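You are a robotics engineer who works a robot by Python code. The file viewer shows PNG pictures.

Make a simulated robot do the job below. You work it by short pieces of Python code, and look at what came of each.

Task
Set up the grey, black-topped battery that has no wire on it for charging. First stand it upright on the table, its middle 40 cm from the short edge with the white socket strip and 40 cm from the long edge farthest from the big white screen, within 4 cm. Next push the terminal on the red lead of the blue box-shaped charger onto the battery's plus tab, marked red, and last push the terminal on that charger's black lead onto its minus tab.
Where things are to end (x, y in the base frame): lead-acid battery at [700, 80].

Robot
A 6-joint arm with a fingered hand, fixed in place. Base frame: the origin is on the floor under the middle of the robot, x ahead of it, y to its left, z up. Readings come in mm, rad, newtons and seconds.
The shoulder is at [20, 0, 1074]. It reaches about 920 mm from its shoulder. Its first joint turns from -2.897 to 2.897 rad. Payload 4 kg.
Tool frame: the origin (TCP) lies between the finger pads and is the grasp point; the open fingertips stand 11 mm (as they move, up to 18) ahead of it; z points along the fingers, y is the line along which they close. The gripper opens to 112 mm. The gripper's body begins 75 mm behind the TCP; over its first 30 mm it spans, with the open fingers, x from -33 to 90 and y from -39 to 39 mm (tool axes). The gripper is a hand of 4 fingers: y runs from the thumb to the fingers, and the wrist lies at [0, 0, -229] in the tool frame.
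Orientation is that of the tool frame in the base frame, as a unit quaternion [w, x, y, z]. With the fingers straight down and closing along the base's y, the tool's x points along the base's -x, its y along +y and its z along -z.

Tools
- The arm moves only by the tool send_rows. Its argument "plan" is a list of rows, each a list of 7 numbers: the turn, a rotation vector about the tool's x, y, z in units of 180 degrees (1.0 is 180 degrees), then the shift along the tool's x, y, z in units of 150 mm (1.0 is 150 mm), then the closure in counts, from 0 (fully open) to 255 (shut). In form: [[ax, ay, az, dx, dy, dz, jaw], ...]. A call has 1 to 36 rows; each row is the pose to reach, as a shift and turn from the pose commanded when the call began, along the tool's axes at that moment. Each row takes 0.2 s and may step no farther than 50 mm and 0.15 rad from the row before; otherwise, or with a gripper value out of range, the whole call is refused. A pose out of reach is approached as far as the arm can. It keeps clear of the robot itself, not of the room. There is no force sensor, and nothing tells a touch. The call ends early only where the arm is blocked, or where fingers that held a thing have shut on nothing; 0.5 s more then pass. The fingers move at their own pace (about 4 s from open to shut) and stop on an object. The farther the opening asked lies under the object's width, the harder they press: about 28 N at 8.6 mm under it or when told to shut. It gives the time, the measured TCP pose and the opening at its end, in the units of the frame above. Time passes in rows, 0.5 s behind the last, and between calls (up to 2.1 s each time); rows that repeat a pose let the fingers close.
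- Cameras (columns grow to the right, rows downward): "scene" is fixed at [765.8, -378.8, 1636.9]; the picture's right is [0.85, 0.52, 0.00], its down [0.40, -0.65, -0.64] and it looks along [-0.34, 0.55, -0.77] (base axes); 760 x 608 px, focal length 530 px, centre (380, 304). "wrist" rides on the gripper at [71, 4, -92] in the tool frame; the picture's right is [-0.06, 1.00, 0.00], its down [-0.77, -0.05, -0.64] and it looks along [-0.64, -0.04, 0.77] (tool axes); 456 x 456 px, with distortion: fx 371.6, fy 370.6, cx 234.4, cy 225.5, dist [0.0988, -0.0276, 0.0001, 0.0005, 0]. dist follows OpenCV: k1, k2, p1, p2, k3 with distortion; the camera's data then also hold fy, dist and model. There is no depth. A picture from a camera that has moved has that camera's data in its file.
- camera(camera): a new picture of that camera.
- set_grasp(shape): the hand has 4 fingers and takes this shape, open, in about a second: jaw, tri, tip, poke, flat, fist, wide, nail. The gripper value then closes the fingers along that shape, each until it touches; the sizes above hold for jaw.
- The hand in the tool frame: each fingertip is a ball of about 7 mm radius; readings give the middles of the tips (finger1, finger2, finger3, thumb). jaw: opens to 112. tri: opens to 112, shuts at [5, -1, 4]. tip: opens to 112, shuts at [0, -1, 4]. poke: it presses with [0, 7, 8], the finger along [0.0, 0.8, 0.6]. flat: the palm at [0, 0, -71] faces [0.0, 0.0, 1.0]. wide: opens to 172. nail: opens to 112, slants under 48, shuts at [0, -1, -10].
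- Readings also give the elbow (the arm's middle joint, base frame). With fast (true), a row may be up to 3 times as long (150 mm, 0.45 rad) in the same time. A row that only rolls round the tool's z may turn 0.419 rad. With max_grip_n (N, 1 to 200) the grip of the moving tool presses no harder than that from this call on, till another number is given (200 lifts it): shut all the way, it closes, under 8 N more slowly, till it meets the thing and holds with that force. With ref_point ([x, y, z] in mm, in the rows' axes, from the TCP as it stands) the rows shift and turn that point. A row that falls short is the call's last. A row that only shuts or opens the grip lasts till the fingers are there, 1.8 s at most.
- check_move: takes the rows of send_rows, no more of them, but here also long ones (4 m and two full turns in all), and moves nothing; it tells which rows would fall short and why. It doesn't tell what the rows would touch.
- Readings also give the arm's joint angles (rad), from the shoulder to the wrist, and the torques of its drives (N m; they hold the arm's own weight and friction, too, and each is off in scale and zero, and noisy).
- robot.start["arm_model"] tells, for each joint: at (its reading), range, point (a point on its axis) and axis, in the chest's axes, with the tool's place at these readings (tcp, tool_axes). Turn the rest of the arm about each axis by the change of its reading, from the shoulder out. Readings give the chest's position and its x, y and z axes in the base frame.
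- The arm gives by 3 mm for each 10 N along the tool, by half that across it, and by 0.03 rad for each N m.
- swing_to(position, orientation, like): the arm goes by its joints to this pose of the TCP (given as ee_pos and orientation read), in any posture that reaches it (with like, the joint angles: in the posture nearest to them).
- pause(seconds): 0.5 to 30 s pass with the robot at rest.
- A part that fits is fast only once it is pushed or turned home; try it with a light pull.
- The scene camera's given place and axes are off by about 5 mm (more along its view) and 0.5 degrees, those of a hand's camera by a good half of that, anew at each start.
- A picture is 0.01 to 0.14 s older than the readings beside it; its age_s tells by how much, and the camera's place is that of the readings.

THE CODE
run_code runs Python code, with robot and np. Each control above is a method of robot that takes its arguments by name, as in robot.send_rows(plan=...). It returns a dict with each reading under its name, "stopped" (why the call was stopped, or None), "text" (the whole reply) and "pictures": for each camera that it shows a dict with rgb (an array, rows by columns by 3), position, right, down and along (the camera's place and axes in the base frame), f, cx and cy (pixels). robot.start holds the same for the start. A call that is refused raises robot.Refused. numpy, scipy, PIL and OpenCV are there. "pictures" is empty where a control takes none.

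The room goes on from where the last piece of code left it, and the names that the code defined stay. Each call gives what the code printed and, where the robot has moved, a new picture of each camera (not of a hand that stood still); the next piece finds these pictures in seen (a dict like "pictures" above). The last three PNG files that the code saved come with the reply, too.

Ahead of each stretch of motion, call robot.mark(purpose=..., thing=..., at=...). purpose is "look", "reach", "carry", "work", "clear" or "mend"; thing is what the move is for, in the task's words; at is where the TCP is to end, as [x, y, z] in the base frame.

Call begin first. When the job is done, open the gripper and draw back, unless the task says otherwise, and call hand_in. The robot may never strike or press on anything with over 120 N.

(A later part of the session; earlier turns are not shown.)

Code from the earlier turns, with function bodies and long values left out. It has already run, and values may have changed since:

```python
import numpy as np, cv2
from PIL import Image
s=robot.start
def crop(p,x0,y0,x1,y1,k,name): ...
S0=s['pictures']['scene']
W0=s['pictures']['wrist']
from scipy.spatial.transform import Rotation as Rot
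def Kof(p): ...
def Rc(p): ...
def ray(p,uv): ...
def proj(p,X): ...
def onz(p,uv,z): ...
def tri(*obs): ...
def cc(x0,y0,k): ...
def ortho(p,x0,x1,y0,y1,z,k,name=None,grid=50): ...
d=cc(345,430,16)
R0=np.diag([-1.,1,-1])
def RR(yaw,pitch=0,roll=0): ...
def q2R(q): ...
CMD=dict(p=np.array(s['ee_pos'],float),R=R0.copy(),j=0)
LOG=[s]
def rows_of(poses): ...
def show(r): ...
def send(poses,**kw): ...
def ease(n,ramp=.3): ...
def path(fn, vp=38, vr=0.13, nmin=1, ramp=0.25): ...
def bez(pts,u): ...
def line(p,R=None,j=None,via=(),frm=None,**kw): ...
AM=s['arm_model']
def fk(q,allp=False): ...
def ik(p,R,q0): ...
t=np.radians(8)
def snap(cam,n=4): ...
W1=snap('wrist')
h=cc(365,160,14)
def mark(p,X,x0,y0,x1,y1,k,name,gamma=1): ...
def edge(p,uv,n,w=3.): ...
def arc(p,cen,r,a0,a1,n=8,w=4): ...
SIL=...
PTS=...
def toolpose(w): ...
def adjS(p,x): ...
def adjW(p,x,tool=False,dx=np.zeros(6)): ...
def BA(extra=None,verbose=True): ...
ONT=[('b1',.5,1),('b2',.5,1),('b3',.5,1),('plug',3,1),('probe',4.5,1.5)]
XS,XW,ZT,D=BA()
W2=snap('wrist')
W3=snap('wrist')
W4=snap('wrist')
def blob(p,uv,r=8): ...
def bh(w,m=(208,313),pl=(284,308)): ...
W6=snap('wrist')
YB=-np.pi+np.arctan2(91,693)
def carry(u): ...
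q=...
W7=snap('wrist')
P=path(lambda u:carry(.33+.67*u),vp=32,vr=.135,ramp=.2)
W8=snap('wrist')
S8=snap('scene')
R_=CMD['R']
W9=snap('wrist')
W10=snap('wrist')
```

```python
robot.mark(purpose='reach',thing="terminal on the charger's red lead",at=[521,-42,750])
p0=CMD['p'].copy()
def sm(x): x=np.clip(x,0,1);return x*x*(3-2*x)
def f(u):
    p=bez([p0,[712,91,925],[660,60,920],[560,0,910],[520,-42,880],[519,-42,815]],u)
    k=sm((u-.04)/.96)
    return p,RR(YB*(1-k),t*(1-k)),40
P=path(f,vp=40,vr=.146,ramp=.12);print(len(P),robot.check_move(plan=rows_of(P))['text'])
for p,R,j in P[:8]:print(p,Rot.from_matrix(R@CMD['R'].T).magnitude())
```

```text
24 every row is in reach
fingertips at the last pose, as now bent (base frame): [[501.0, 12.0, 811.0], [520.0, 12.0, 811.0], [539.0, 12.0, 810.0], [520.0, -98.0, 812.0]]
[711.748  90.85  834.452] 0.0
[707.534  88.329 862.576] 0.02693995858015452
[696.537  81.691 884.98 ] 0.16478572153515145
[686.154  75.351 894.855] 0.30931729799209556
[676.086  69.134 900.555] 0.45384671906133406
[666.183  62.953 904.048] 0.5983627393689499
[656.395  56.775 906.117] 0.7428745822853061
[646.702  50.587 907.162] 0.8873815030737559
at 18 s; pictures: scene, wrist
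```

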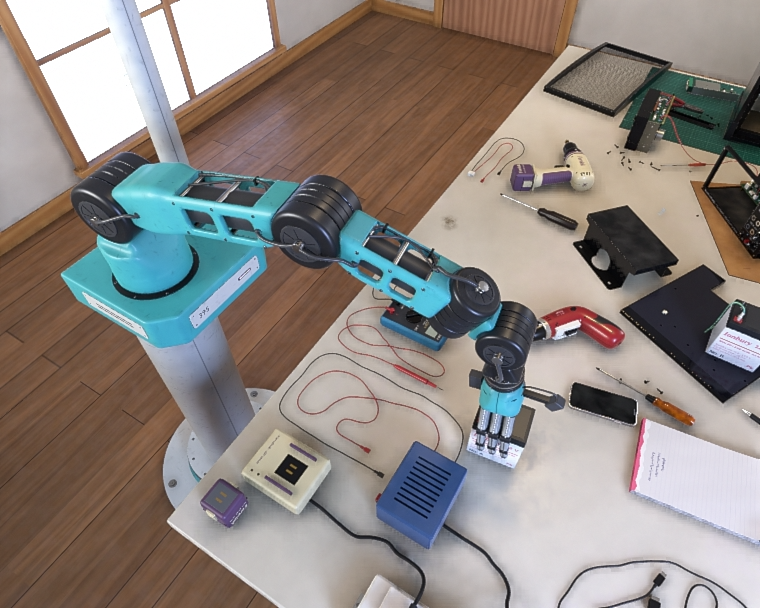

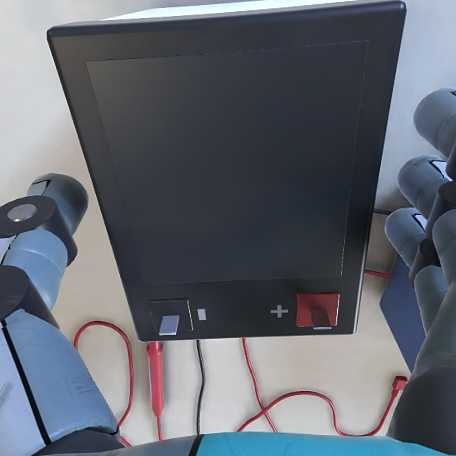

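```python
r=send(P)
r=robot.set_grasp(shape='nail');CMD['j']=0;LOG.append(r);show(r);print(r['text'])
W11=snap('wrist');S11=snap('scene')
crop(W11,0,0,456,456,2.2,'a.png');crop(S11,300,330,560,560,4,'b.png')
```

```text
{'stopped': None, 'time_s': 23.5, 'ee_pos': [518.6, -43.4, 813.0], 'orientation': [-0.002, 0.001, 1.0, -0.001], 'gripper_width': 93.2, 'fingertips': [[19.5, 54.6, 4.0], [0.9, 54.3, 4.3], [-18.3, 54.6, 3.7], [0.5, -56.0, 3.2]], 'joint angles': [0.086, 0.89, 0.0, 1.754, 0.002, 0.501, -1.656], 'joint torques': [-1.29, -20.71, 1.37, -3.2, 0.16, -0.1, 0.16]}
 err [-0.4 -1.4 -2. ] [-0.002  0.004 -0.002]
{'stopped': None, 'time_s': 24.4, 'ee_pos': [518.9, -43.5, 813.1], 'orientation': [-0.002, 0.001, 1.0, -0.001], 'gripper_width': 111.6, 'fingertips': [[19.8, 86.5, -10.2], [0.4, 63.1, 4.0], [-18.3, 83.9, -8.8], [0.4, -64.0, 2.7]], 'joint angles': [0.086, 0.89, 0.0, 1.752, 0.002, 0.501, -1.655], 'joint torques': [-0.57, -20.49, 1.31, -3.28, -0.02, 0.01, 0.1]}
 err [-0.1 -1.5 -1.9] [-0.002  0.004 -0.002]
time_s: 24.4
ee_pos: [518.9, -43.5, 813.1]
orientation: [-0.002, 0.001, 1.0, -0.001]
gripper_width: 111.6
shape: nail
fingertips: [[19.8, 86.5, -10.2], [0.4, 63.1, 4.0], [-18.3, 83.9, -8.8], [0.4, -64.0, 2.7]]
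joint angles: [0.086, 0.89, 0.0, 1.752, 0.002, 0.501, -1.655]
joint torques: [-0.57, -20.49, 1.31, -3.28, -0.02, 0.01, 0.1]
elbow: [346.3, -28.0, 1292.2]
chest position: [-0.9, -0.4, 1074.7]
chest axes: [[1.0, 0.0, 0.0], [0.0, 1.0, 0.0], [0.0, 0.0, 1.0]]
at 24 s; pictures: scene, wrist, a.png, b.png
```

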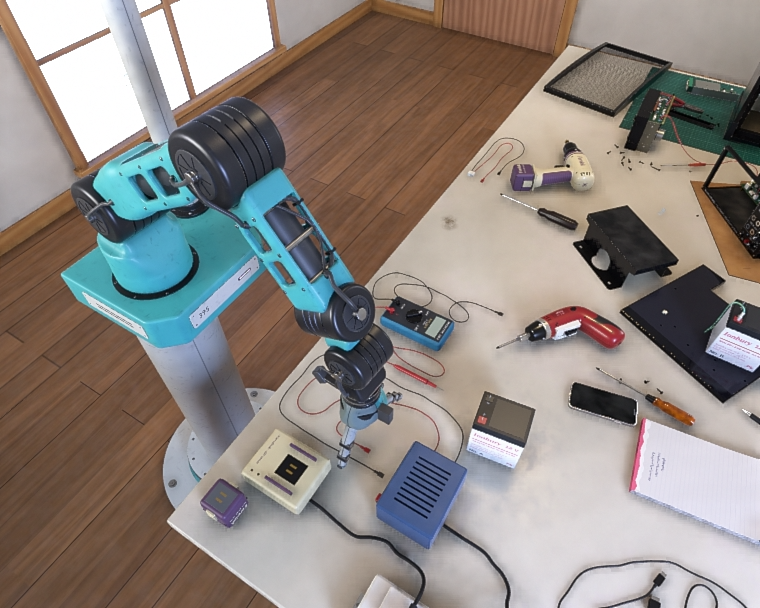

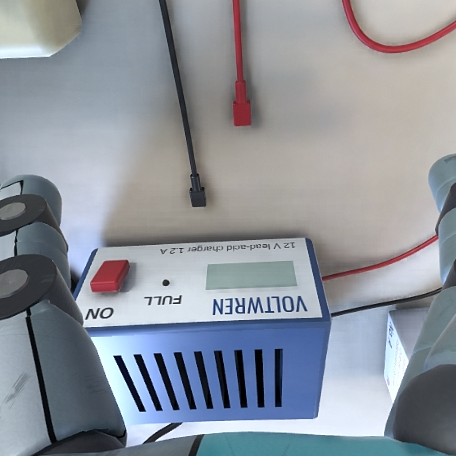

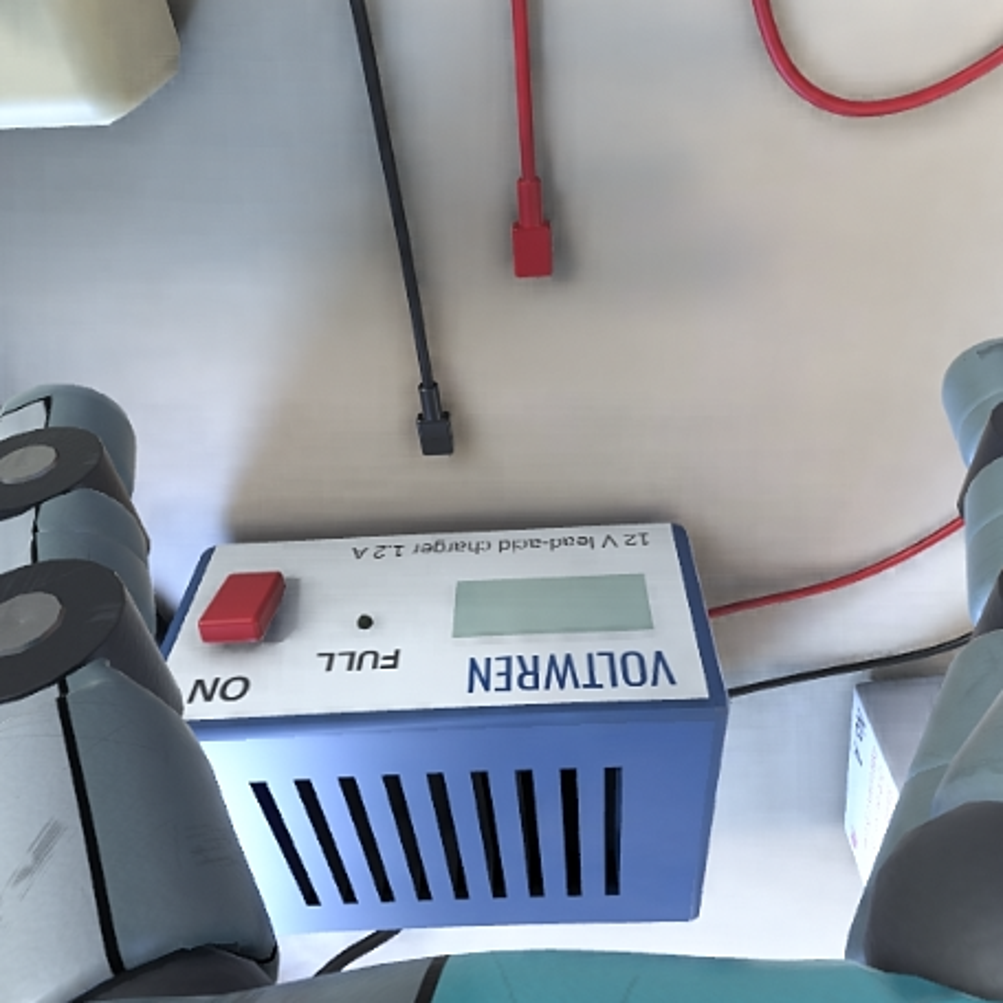

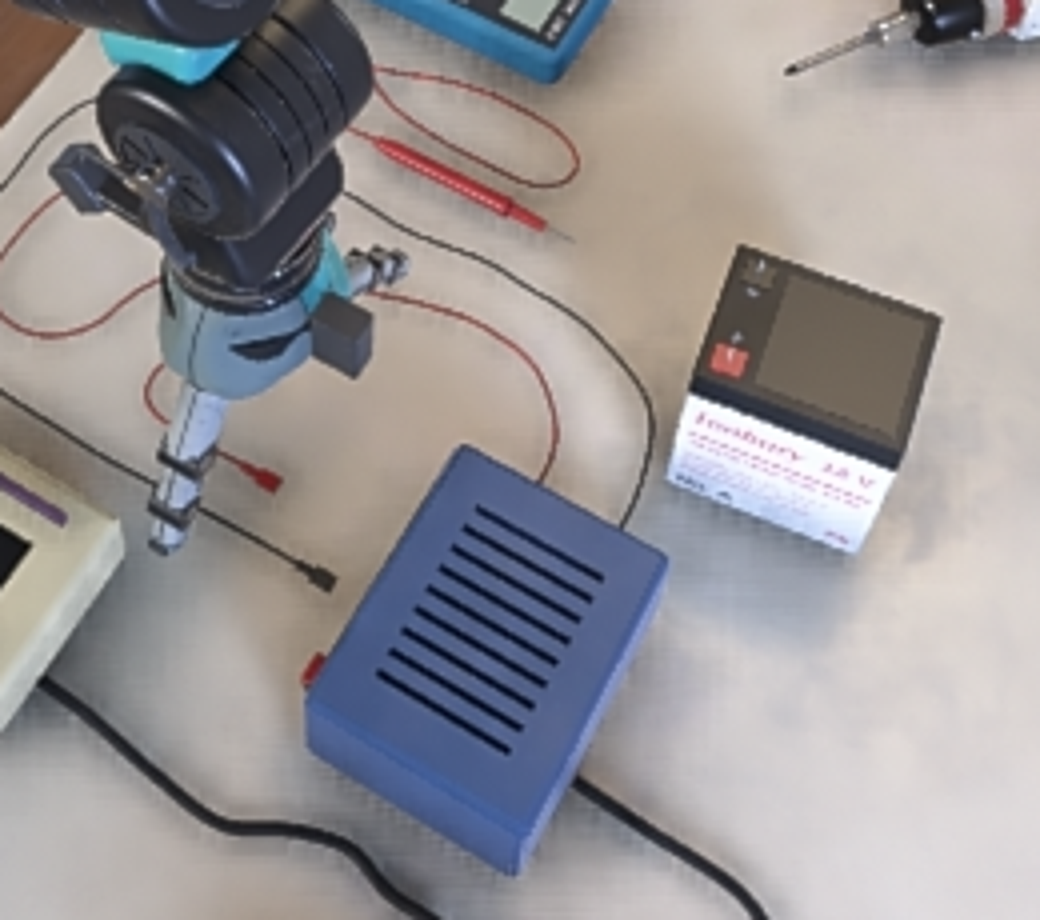

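```python
crop(W11,217,70,267,135,15,'a.png');crop(W11,175,162,222,217,17,'b.png')
ortho(adjW(W11,XW),495,600,-85,-25,744.5,10,'c.png',grid=5)
for w in (W0,W1,W2,W3,W4,W6,W7,W8,W9,W10,W11):
    cm=w.get('cmd',dict(p=w['ee'],R=R0))
    print(w['R'].T@(w['position']-w['ee']),'ee',w['ee']-cm['p'],'cam',toolpose(w)[0]-cm['p'],'fk',fk(w.get('q',s['joint angles']))[0]-cm['p'],Rot.from_matrix(toolpose(w)[1]@w['R'].T).as_rotvec())
```

```text
[ 70.881   5.7   -90.558] ee [0. 0. 0.] cam [ 0.322 -0.09  -0.165] fk [ 0.804  0.423 -0.864] [ 0.    -0.001  0.   ]
[ 71.298   6.02  -91.059] ee [ 1.4  1.4 -0.8] cam [ 1.136  1.532 -0.578] fk [ 0.957  2.264 -0.768] [-0.     0.001 -0.   ]
[ 70.336   6.031 -93.32 ] ee [ 1.6  0.2 -1.3] cam [2.511 0.667 0.94 ] fk [ 1.767  0.939 -1.06 ] [0.001 0.002 0.004]
[ 70.885   5.895 -92.504] ee [ 1.5  0.3 -1.3] cam [1.481 0.443 0.079] fk [ 1.977  0.777 -1.039] [0.001 0.005 0.001]
[ 71.796   3.44  -92.601] ee [ 1.2 -0.1 -0.7] cam [ 0.611 -2.172  1.163] fk [ 0.388 -0.469 -0.978] [0.002 0.    0.002]
[ 71.782   3.441 -92.502] ee [ 1.3  0.1 -0.4] cam [ 0.776 -1.955  1.399] fk [ 0.538 -0.541 -0.999] [ 0.002 -0.001  0.002]
[ 71.012   4.432 -91.498] ee [ 0.881 -0.238 -1.307] cam [-0.059 -1.097 -0.595] fk [ 0.661 -1.056 -1.075] [ 0.001 -0.003 -0.002]
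[ 69.711   2.397 -92.838] ee [ 1.7  0.2 -1. ] cam [-0.303  3.208  0.786] fk [0.739 0.796 0.186] [-0.002 -0.001  0.   ]
[ 69.533   4.173 -93.687] ee [ 1.2 -0.1  1.3] cam [-0.774  0.981  3.839] fk [ 0.235 -0.357  0.564] [-0.001 -0.002  0.003]
[ 70.562   5.574 -91.509] ee [ 0.3  0.5 -0.6] cam [-0.126  0.765 -0.112] fk [ 1.009  0.034 -0.768] [ 0.001 -0.002  0.   ]
[ 70.585   5.773 -93.03 ] ee [-0.1 -1.5 -1.9] cam [ 0.343 -1.513  0.261] fk [ 1.293 -1.634 -1.061] [0.    0.001 0.   ]
at 24 s; pictures: a.png, b.png, c.png
```

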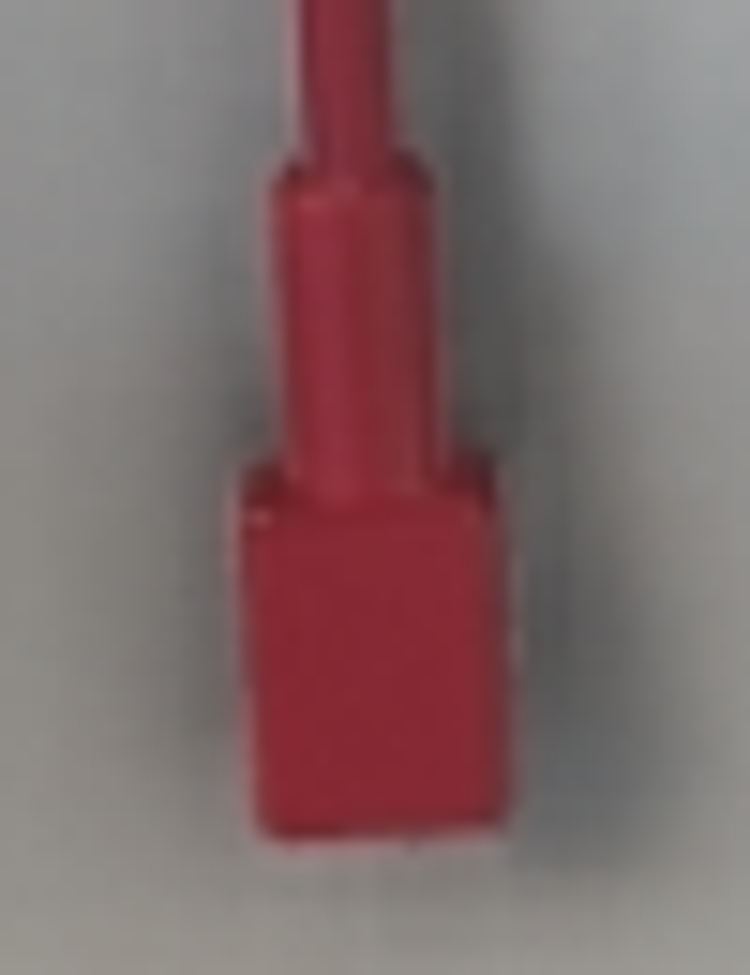

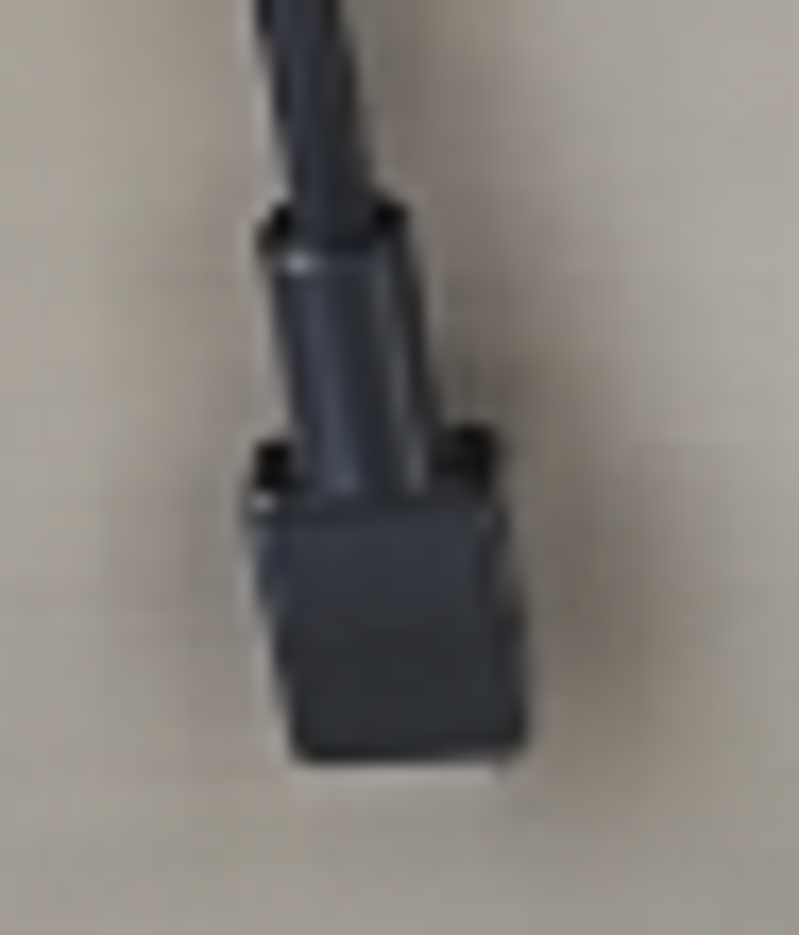

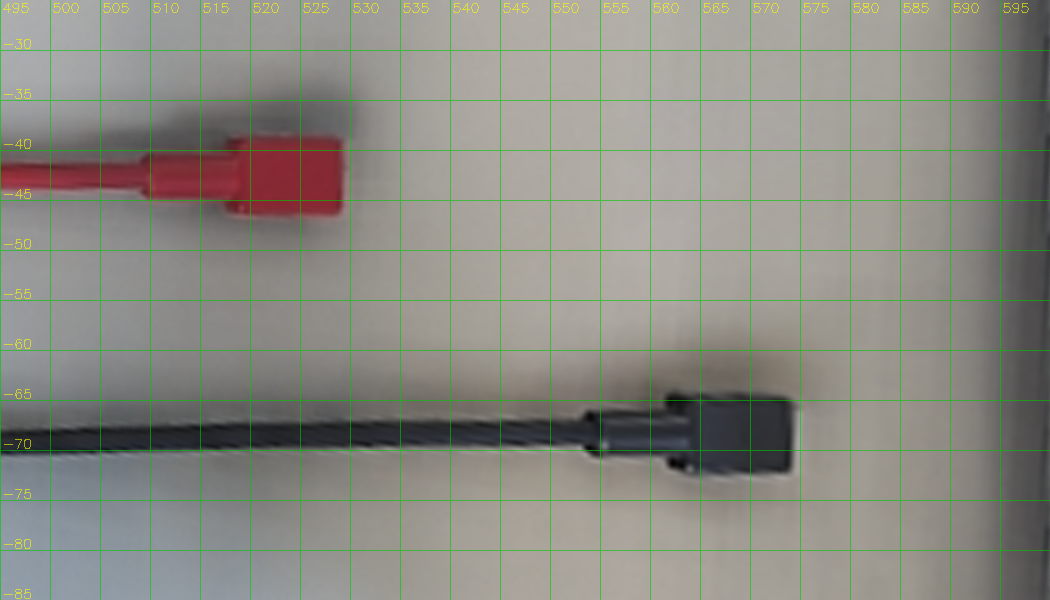

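```python
p0=CMD['p'].copy();p1=np.array([520.3,-41.3,765])
P=[(p0+(p1-p0)*u,R0,214) for u in ease(15,.4)]
r=send(P)
W12=snap('wrist');S12=snap('scene')
crop(W12,130,110,360,340,4.4,'a.png');crop(S12,300,360,440,500,7,'b.png')
```

```text
{'stopped': None, 'time_s': 29.8, 'ee_pos': [522.7, -39.9, 763.8], 'orientation': [-0.002, 0.001, 1.0, -0.001], 'gripper_width': 18.1, 'fingertips': [[18.2, 81.2, -6.9], [-0.2, 16.0, -10.2], [-18.8, 82.5, -7.3], [0.2, -17.4, -10.4]], 'joint angles': [0.079, 1.0, 0.0, 1.719, 0.002, 0.426, -1.649], 'joint torques': [0.19, -21.5, 1.39, -2.7, 0.03, -0.13, 0.07]}
 err [ 2.4  1.4 -1.2] [-0.002  0.004 -0.002]
at 30 s; pictures: scene, wrist, a.png, b.png
```

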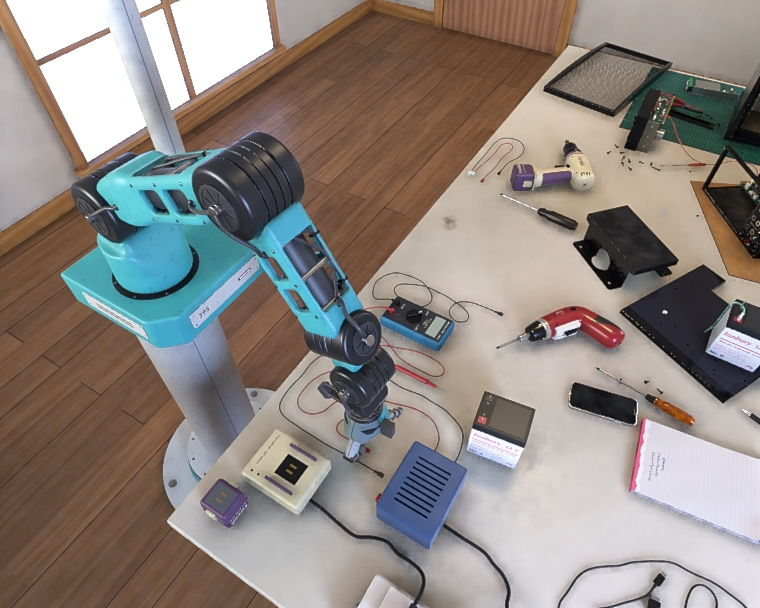

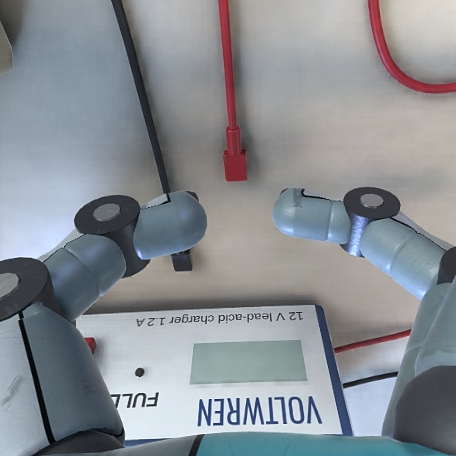

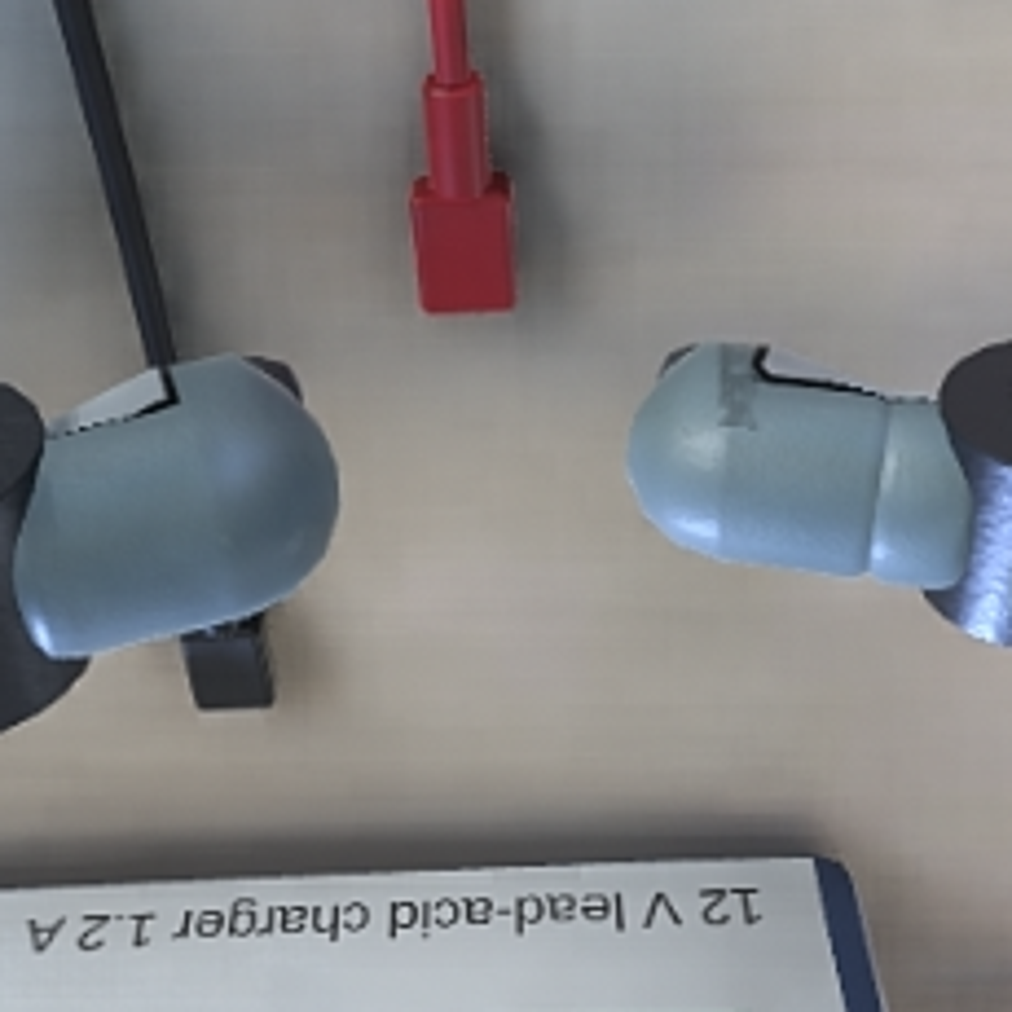

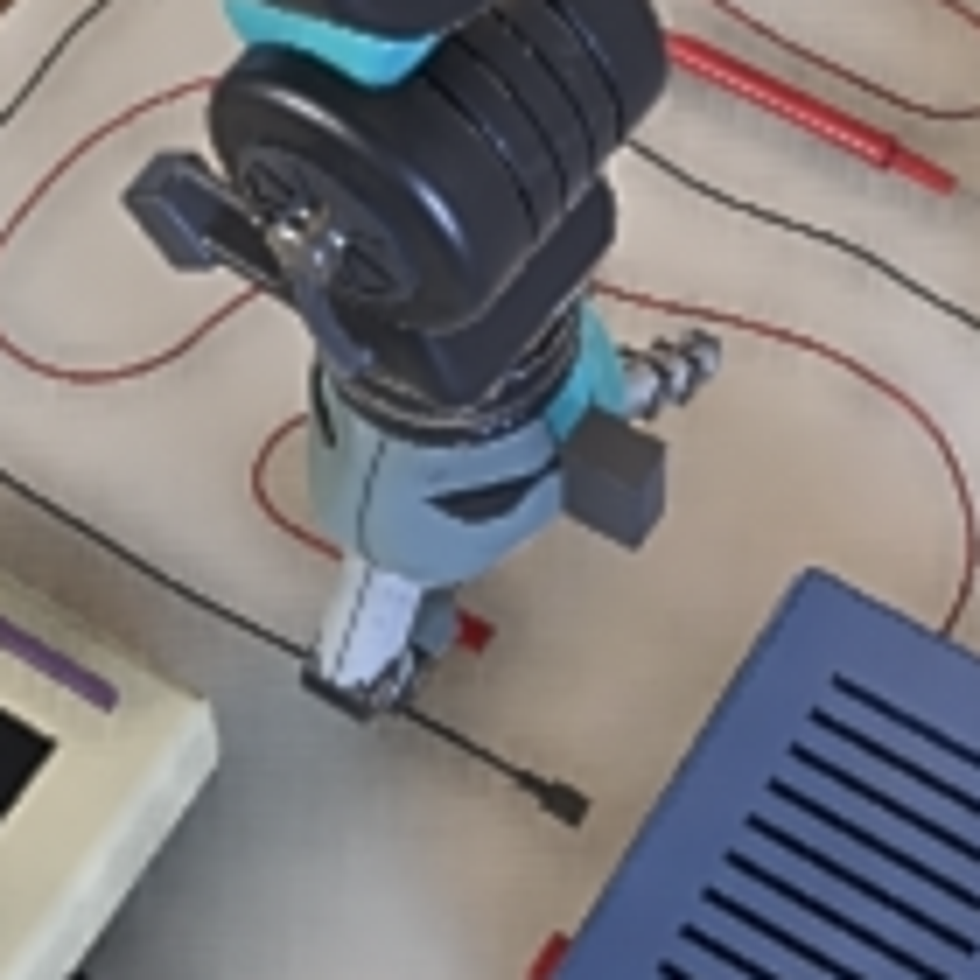

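```python
W0['q']=AM['at']
def toolpose(w):
    p,R=fk(w['q']);Rm=Rot.from_matrix(np.array([R,w['R']])).mean().as_matrix()
    return .55*p+.35*w['ee']+.1*(w['position']-Rm@[71,4.4,-92.2]),Rm
def cen(p,uv,r,kind):
    im=p.get('f32',p['rgb'].astype(np.float32))
    im={'dark':-im.mean(2),'light':im.min(2),'red':im[...,0]-im[...,1]}[kind]
    for _ in range(2):
        u,v=int(round(uv[0])),int(round(uv[1]));w=im[v-r:v+r+1,u-r:u+r+1];m=np.median(np.r_[w[0],w[-1],w[:,0],w[:,-1]])
        w=np.clip((w-m)/(w.max()-m)-.25,0,.5);Y,X=np.mgrid[v-r:v+r+1,u-r:u+r+1];uv=np.array([(w*X).sum(),(w*Y).sum()])/w.sum()
    return uv
def fitline(p,A,B,n=9,w=2.,m=.2):
    A=np.array(A,float);B=np.array(B,float);d_=(B-A)/np.linalg.norm(B-A);nn=np.array([-d_[1],d_[0]])
    Q=np.array([edge(p,A+(B-A)*k,nn,w)[0] for k in np.linspace(m,1-m,n)]);c_=Q.mean(0);nn=np.linalg.svd(Q-c_)[2][1];return np.r_[nn,-nn@c_]
def quad(p,C,**kw):
    L=[fitline(p,C[i],C[(i+1)%4],**kw) for i in range(4)];o=[np.cross(L[i-1],L[i]) for i in range(4)];return [x[:2]/x[2] for x in o]
q11=quad(W11,[(207,264),(292,260.5),(296,285.5),(205.5,289.5)]);q12=quad(W12,[(192,343),(302,340),(306,381),(191,383)])
print(q11,q12)
for i in range(4):PTS['lcd%d'%i]=[(W11,q11[i]),(W12,q12[i])]
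PTS['led']=[(W11,cen(W11,(165.5,282),7,'dark')),(W12,cen(W12,(139.5,372),8,'dark'))]
k11=cc(217,70,15);k11b=cc(175,162,17);k12=cc(130,110,4.4)
PTS['rt']=[(W11,k11(385,836)),(W12,k12(468,311)),(S0,d(395,347))]
PTS['bt']=[(W11,k11b(412,761)),(W12,k12(236,709)),(S0,d(616,741))]
PTS['rb']=[(W11,k11(353,185)),(W12,k12(453,80))]
PTS['plus']=[(W1,cen(W1,(262,234),9,'light')),(W0,h(620,233)),(S0,cc(445,198,28)(537,379)),(W2,cen(W2,(288,346),13,'light'))]
PTS['minus']=[(W1,cen(W1,(211.5,237),6,'light')),(W0,h(315,237)),(W2,cen(W2,(202,349),8,'light'))]
k11s=cc(300,330,4)
PTS['plus2']=[(W10,cen(W10,(279.5,311),12,'light')),(S0,cen(S11,k11s(738,337),2,'light'))]
PTS['minus2']=[(W10,cen(W10,(202,314),8,'light')),(S0,cen(S11,k11s(752,293),2,'light'))]
PTS['probe'].append((W7,(198,378.5)))
tp=W12['tips'];SIL+=[(tp[3],arc(W12,(178,220),29,-80,25),1),(tp[1],arc(W12,(296,213),24,150,260),0)]
ONT+=[('rt',4.2,.7),('bt',4.2,.7),('rb',2.5,1)]
XS,XW,ZT,D=BA()
print(toolpose(W12)[0])
ortho(adjW(W12,XW),495,545,-60,-25,ZT+4.2,20,'c.png',grid=5)
```

```text
[array([207.061, 263.642]), array([292.32 , 260.332]), array([296.813, 285.825]), array([205.083, 289.271])] [array([193.368, 342.7  ]), array([300.027, 339.252]), array([307.047, 380.156]), array([189.082, 383.872])]
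cost 18.19369537817449 227 
scene [-1.958  0.806  4.949 -0.003  0.004 -0.002] [2.693 1.947 3.283 0.003 0.003 0.002] 
wrist [-6.097 -3.248 -0.113 -0.001  0.001 -0.001] [0.417 0.374 0.421 0.002 0.002 0.002] 
rad [6.479 8.196] zt 739.6270660769061 0.845761847703076
b1 [349.518 491.751 740.552]
b2 [353.776 558.507 739.967]
b3 [437.449 485.917 740.371]
plus [428.807 531.677 841.236]
minus [427.611 508.441 841.071]
mt [427.323 499.026 847.618]
red [429.435 543.14  841.689]
l1 [348.925 491.747 825.297]
l2 [437.298 486.104 825.043]
probe [587.019 138.103 744.808]
drill [636.489 269.798 764.357]
plug [605.046 375.627 742.818]
lcd0 [599.071 -64.879 763.18 ]
lcd1 [599.695 -18.974 762.866]
lcd2 [599.721 -18.829 780.717]
lcd3 [598.89  -64.831 781.276]
led [599.23  -85.789 775.24 ]
rt [529.653 -42.045 743.665]
bt [574.567 -67.828 743.661]
rb [510.846 -41.964 741.832]
plus2 [684.219  77.243 840.681]
minus2 [681.054 100.334 840.707]
[522.39  -40.079 763.958]
at 30 s; pictures: c.png
```

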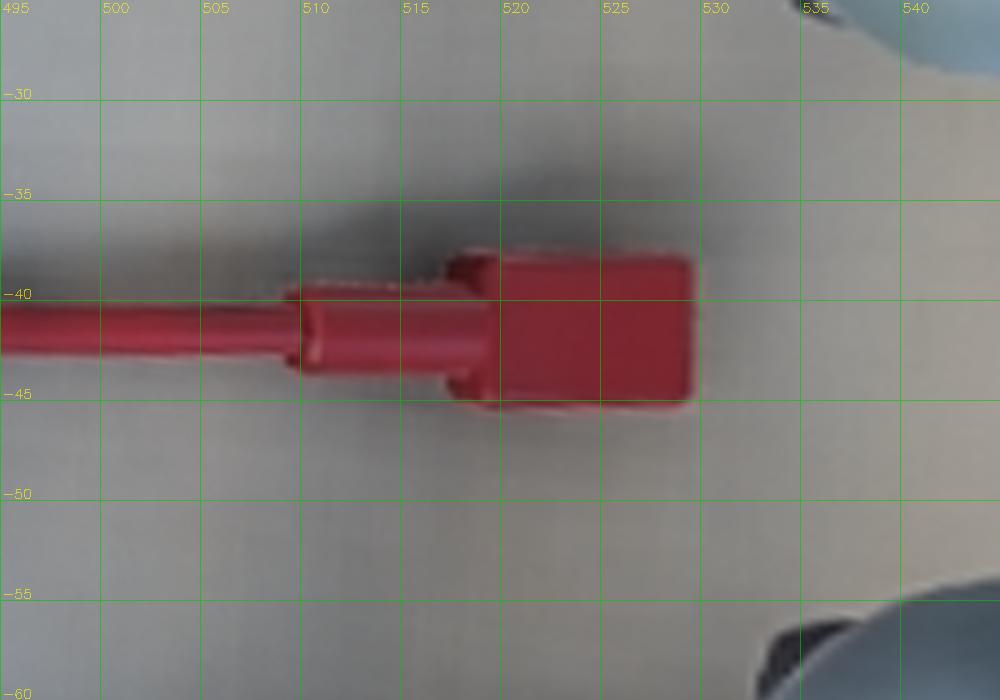

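```python
robot.mark(purpose='reach',thing="terminal on the charger's red lead",at=[521.5,-41.7,740])
r=send(line([519.8,-42.4,745.5],vp=8))
W13=snap('wrist');print(toolpose(W13)[0])
crop(W13,170,130,310,270,7,'a.png')
ortho(adjW(W13,XW),495,545,-60,-25,ZT+4.2,20,'c.png',grid=5)
```

```text
{'stopped': None, 'time_s': 31.0, 'ee_pos': [521.6, -42.2, 743.5], 'orientation': [-0.002, 0.001, 1.0, -0.001], 'gripper_width': 18.1, 'fingertips': [[18.2, 81.2, -6.9], [-0.2, 16.0, -10.2], [-18.8, 82.5, -7.3], [0.2, -17.4, -10.4]], 'joint angles': [0.082, 1.044, 0.0, 1.707, 0.002, 0.393, -1.651], 'joint torques': [-0.07, -21.23, 1.5, -2.57, 0.02, -0.13, 0.09]}
 err [ 1.8  0.2 -2. ] [-0.002  0.004 -0.002]
[521.589 -41.791 743.685]
at 31 s; pictures: scene, wrist, a.png, c.png
```

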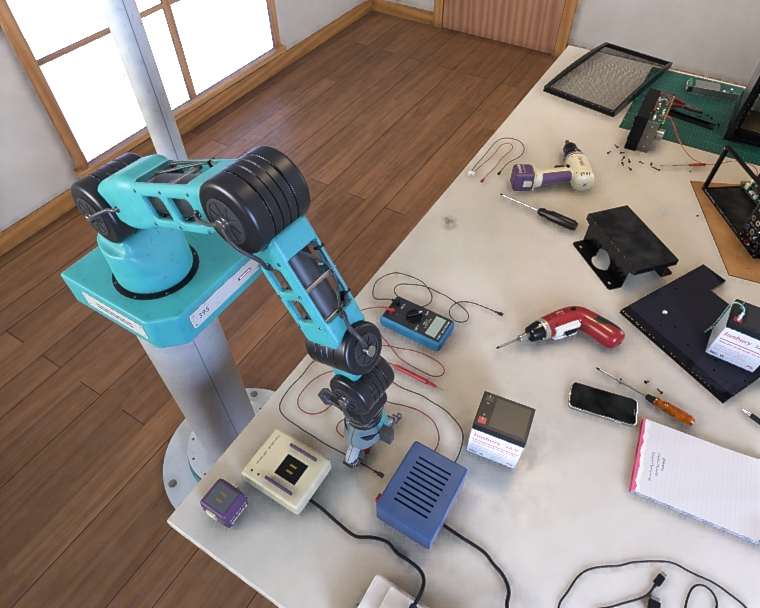

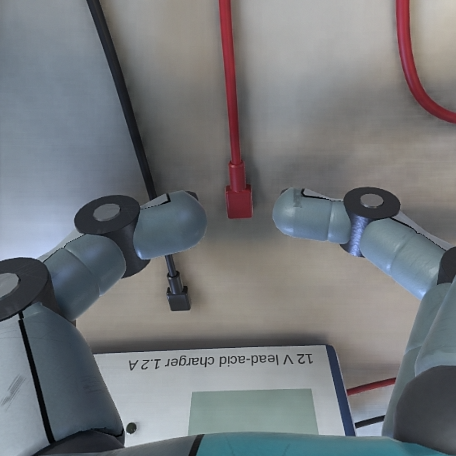

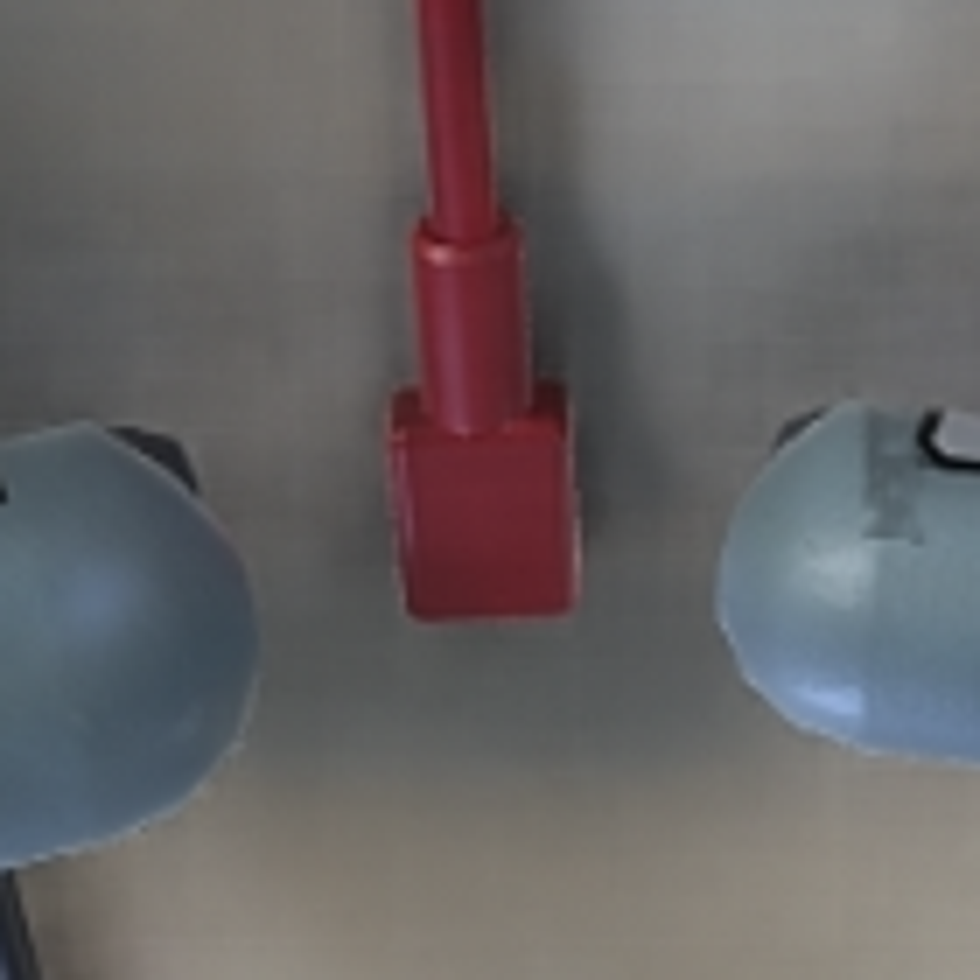

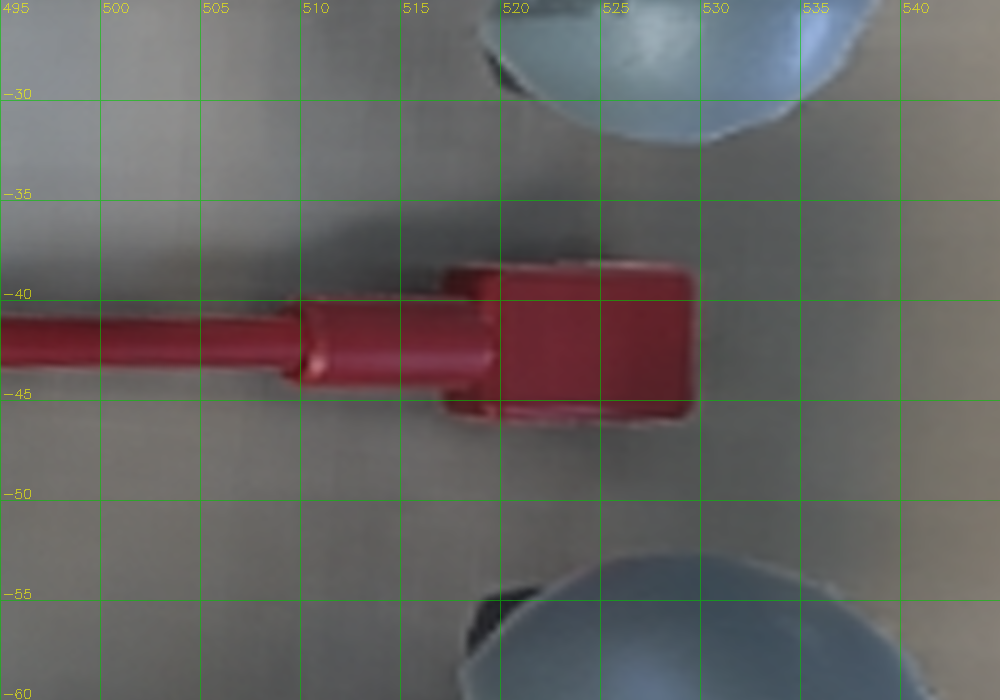

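```python
r=send([([519.8,-42.5,z],R0,214) for z in (743,741.5,740.8)])
W14=snap('wrist');print(toolpose(W14)[0])
crop(W14,170,130,310,270,7,'a.png')
ortho(adjW(W14,XW),495,545,-60,-25,ZT+4.2,20,'c.png',grid=5)
```

```text
{'stopped': None, 'time_s': 31.7, 'ee_pos': [521.7, -41.4, 741.3], 'orientation': [-0.002, 0.001, 1.0, -0.001], 'gripper_width': 18.1, 'fingertips': [[18.2, 81.2, -6.9], [-0.2, 16.0, -10.2], [-18.8, 82.5, -7.3], [0.2, -17.4, -10.4]], 'joint angles': [0.082, 1.049, 0.0, 1.705, 0.002, 0.389, -1.651], 'joint torques': [-0.28, -21.1, 1.18, -2.78, 0.01, -0.11, 0.11]}
 err [1.9 1.1 0.5] [-0.002  0.004 -0.002]
[521.683 -41.482 741.457]
at 32 s; pictures: scene, wrist, a.png, c.png
```

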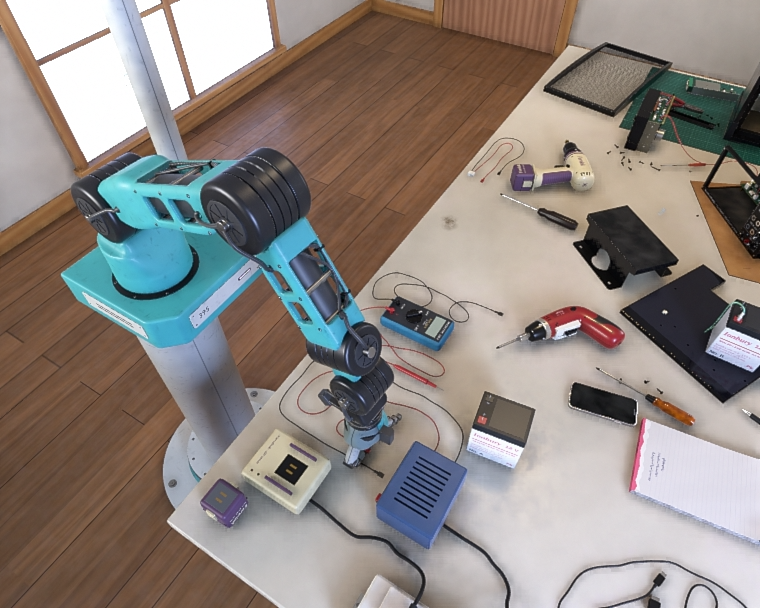

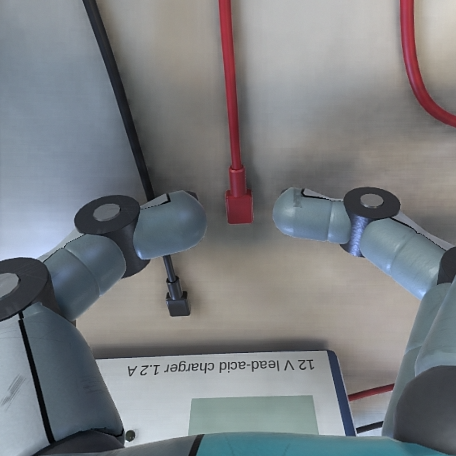

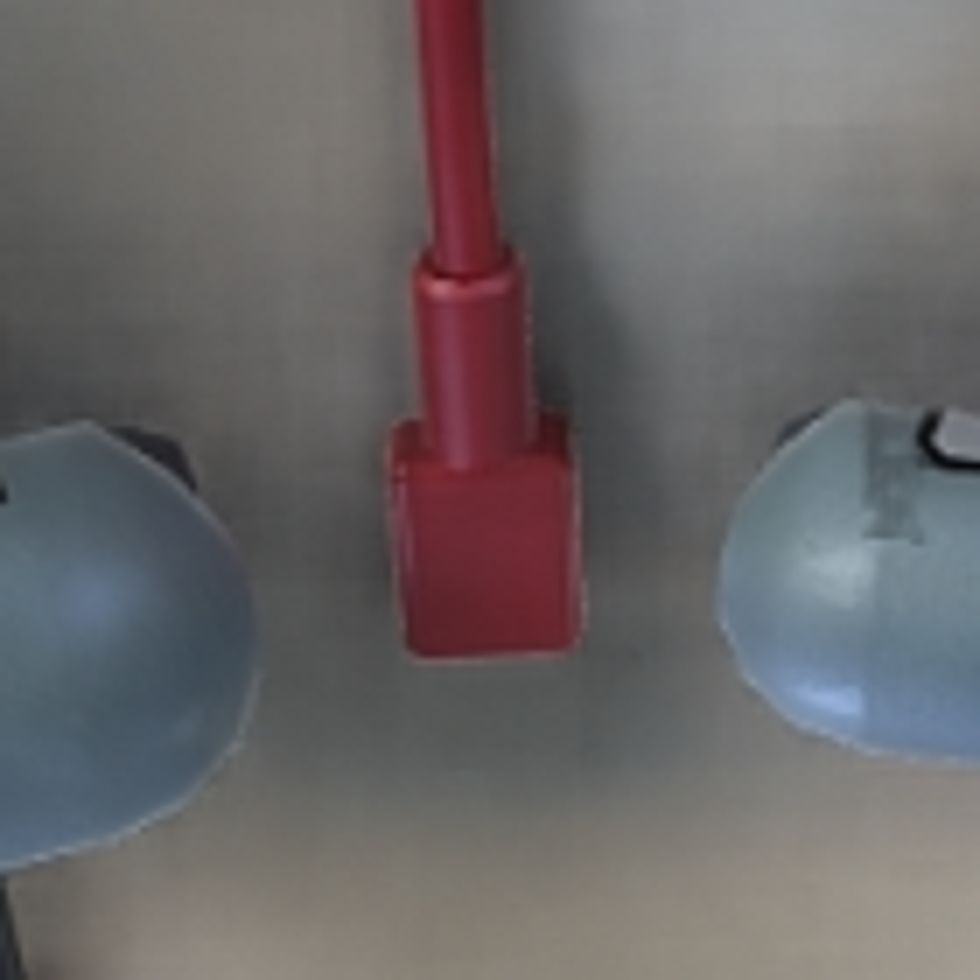

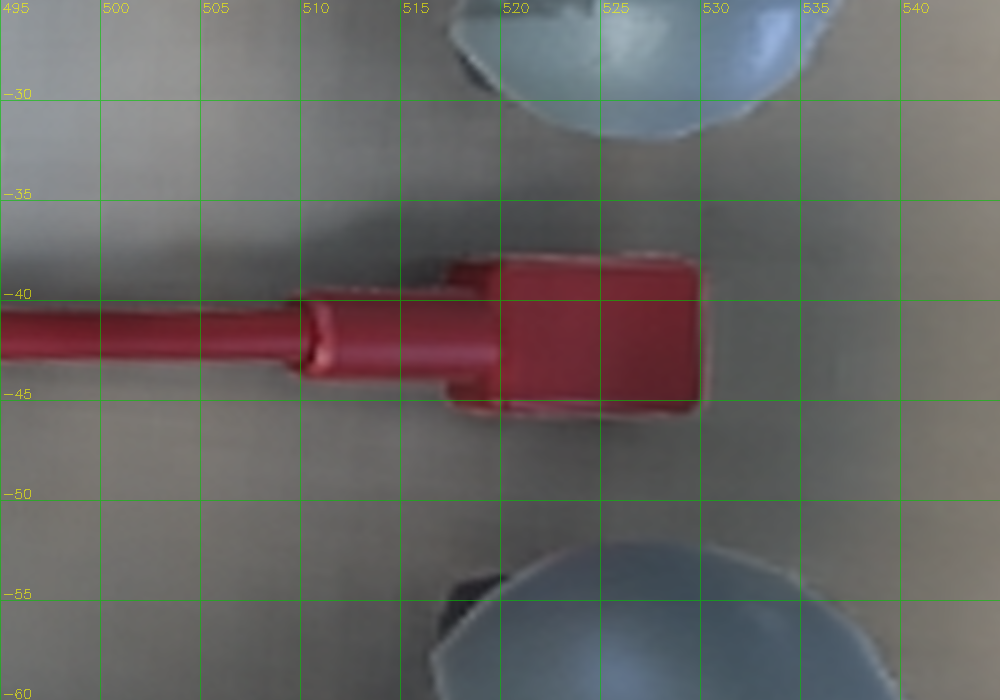

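```python
def shift(A,B,x0,y0,x1,y1):
    ga=cv2.GaussianBlur(A['f32'].mean(2),(0,0),.7)[y0:y1,x0:x1];gb=cv2.GaussianBlur(B['f32'].mean(2),(0,0),.7)
    M=np.array([[1,0,x0],[0,1,y0]],np.float32)
    c_,M=cv2.findTransformECC(ga,gb,M,cv2.MOTION_TRANSLATION,(3,100,1e-6),None,1);return M[:,2]-[x0,y0],round(c_,3)
for A,B in((W12,W13),(W13,W14)):
    print(shift(A,B,88,200,128,226),shift(A,B,354,191,390,210),shift(A,B,0,265,30,302),shift(A,B,185,438,215,455))
Image.fromarray(np.clip(128+4*(W14['f32']/W14['f32'].mean()*W13['f32'].mean()-W13['f32']),0,255).astype(np.uint8)).resize((912,912)).save('a.png')
```

```text
(array([-0.188, -0.039]), 0.991) (array([-0.044,  0.086]), 0.998) (array([-0.016,  0.082]), 0.999) (array([ 0.46 , -1.235]), 0.997)
(array([-0.039,  0.02 ]), 1.0) (array([ 0.059, -0.025]), 1.0) (array([ 0.004, -0.032]), 1.0) (array([ 0.004, -0.021]), 1.0)
at 32 s; pictures: a.png
```

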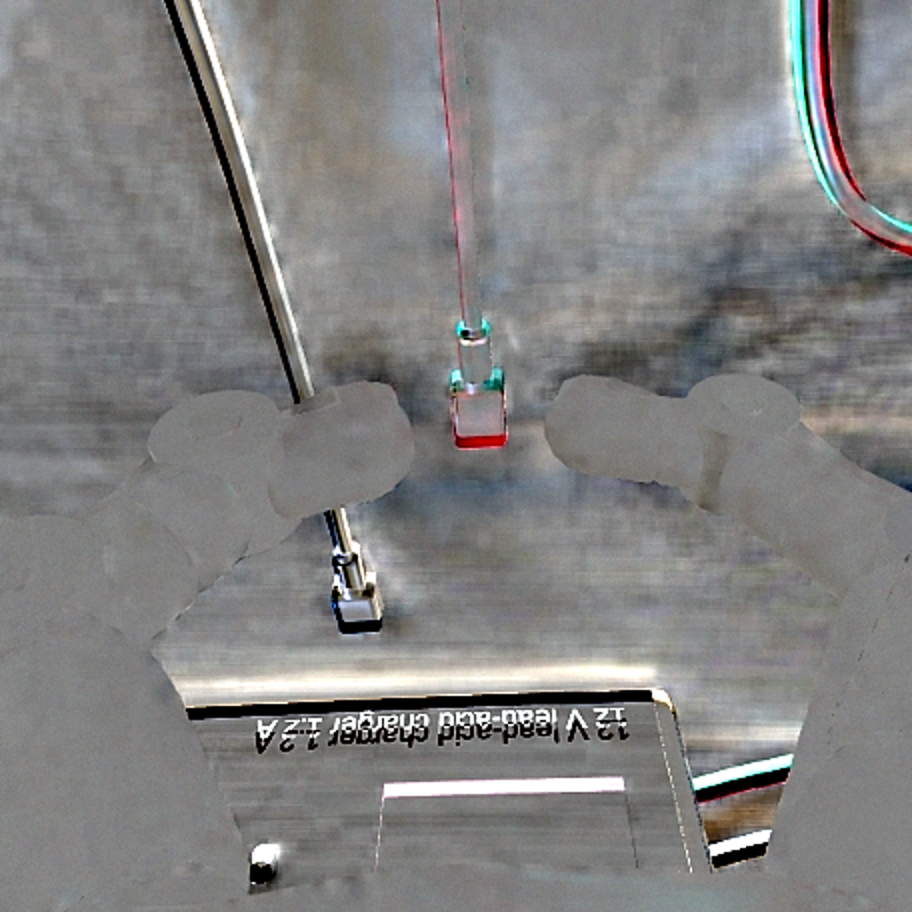

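```python
print(LOG[-1]['text']);print(LOG[-2]['text'])
rr=robot.camera(camera='wrist');print({k:v for k,v in rr.items() if k!='pictures'},rr['pictures']['wrist']['position'],W14['position'],W13['position'])
W15=snap('wrist');print(shift(W14,W15,220,160,260,230),shift(W14,W15,160,270,200,325))
```

```text
time_s: 31.7
ee_pos: [521.7, -41.4, 741.3]
orientation: [-0.002, 0.001, 1.0, -0.001]
gripper_width: 18.1
shape: nail
fingertips: [[18.2, 81.2, -6.9], [-0.2, 16.0, -10.2], [-18.8, 82.5, -7.3], [0.2, -17.4, -10.4]]
joint angles: [0.082, 1.049, 0.0, 1.705, 0.002, 0.389, -1.651]
joint torques: [-0.28, -21.1, 1.18, -2.78, 0.01, -0.11, 0.11]
elbow: [374.0, -29.0, 1234.5]
joints allow a turn about the tool's z of: [4.538, -1.222]
chest position: [-0.9, -0.4, 1074.7]
chest axes: [[1.0, 0.0, 0.0], [0.0, 1.0, 0.0], [0.0, 0.0, 1.0]]
time_s: 31.0
ee_pos: [521.6, -42.2, 743.5]
orientation: [-0.002, 0.001, 1.0, -0.001]
gripper_width: 18.1
shape: nail
fingertips: [[18.2, 81.2, -6.9], [-0.2, 16.0, -10.2], [-18.8, 82.5, -7.3], [0.2, -17.4, -10.4]]
joint angles: [0.082, 1.044, 0.0, 1.707, 0.002, 0.393, -1.651]
joint torques: [-0.07, -21.23, 1.5, -2.57, 0.02, -0.13, 0.09]
elbow: [373.2, -29.9, 1237.9]
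joints allow a turn about the tool's z of: [4.538, -1.222]
chest position: [-0.9, -0.4, 1074.7]
chest axes: [[1.0, 0.0, 0.0], [0.0, 1.0, 0.0], [0.0, 0.0, 1.0]]
{'stopped': None, 'text': 'taken', 'taken': ''} [450.3 -35.5 834.4] [450.3 -35.5 834.4] [451.1 -35.9 836.8]
(array([-0.002, -0.011]), 1.0) (array([-0.007, -0.005]), 1.0)
at 32 s; pictures: none, as the robot has not moved
```

```python
r=send([([519.8,-42.5,739.2],R0,214)]*2)
W15=snap('wrist');print(toolpose(W15)[0]);print(shift(W14,W15,220,160,260,230),shift(W14,W15,88,200,128,226),shift(W14,W15,354,191,390,210))
crop(W15,170,130,310,270,7,'a.png')
```

```text
{'stopped': None, 'time_s': 32.6, 'ee_pos': [521.2, -41.5, 739.4], 'orientation': [-0.002, 0.001, 1.0, 0.0], 'gripper_width': 18.1, 'fingertips': [[18.8, 86.7, -10.5], [-0.2, 16.0, -10.2], [-18.8, 82.5, -7.3], [0.2, -17.4, -10.4]], 'joint angles': [0.082, 1.054, 0.0, 1.703, 0.002, 0.387, -1.651], 'joint torques': [-0.92, -21.39, 1.32, -2.44, 0.13, -0.13, 0.17]}
 err [1.4 1.  0.2] [ 0.     0.004 -0.002]
[521.431 -41.678 739.275]
(array([0.093, 3.661]), 0.974) (array([-0.011,  0.017]), 1.0) (array([-0.017,  0.006]), 1.0)
at 33 s; pictures: scene, wrist, a.png
```

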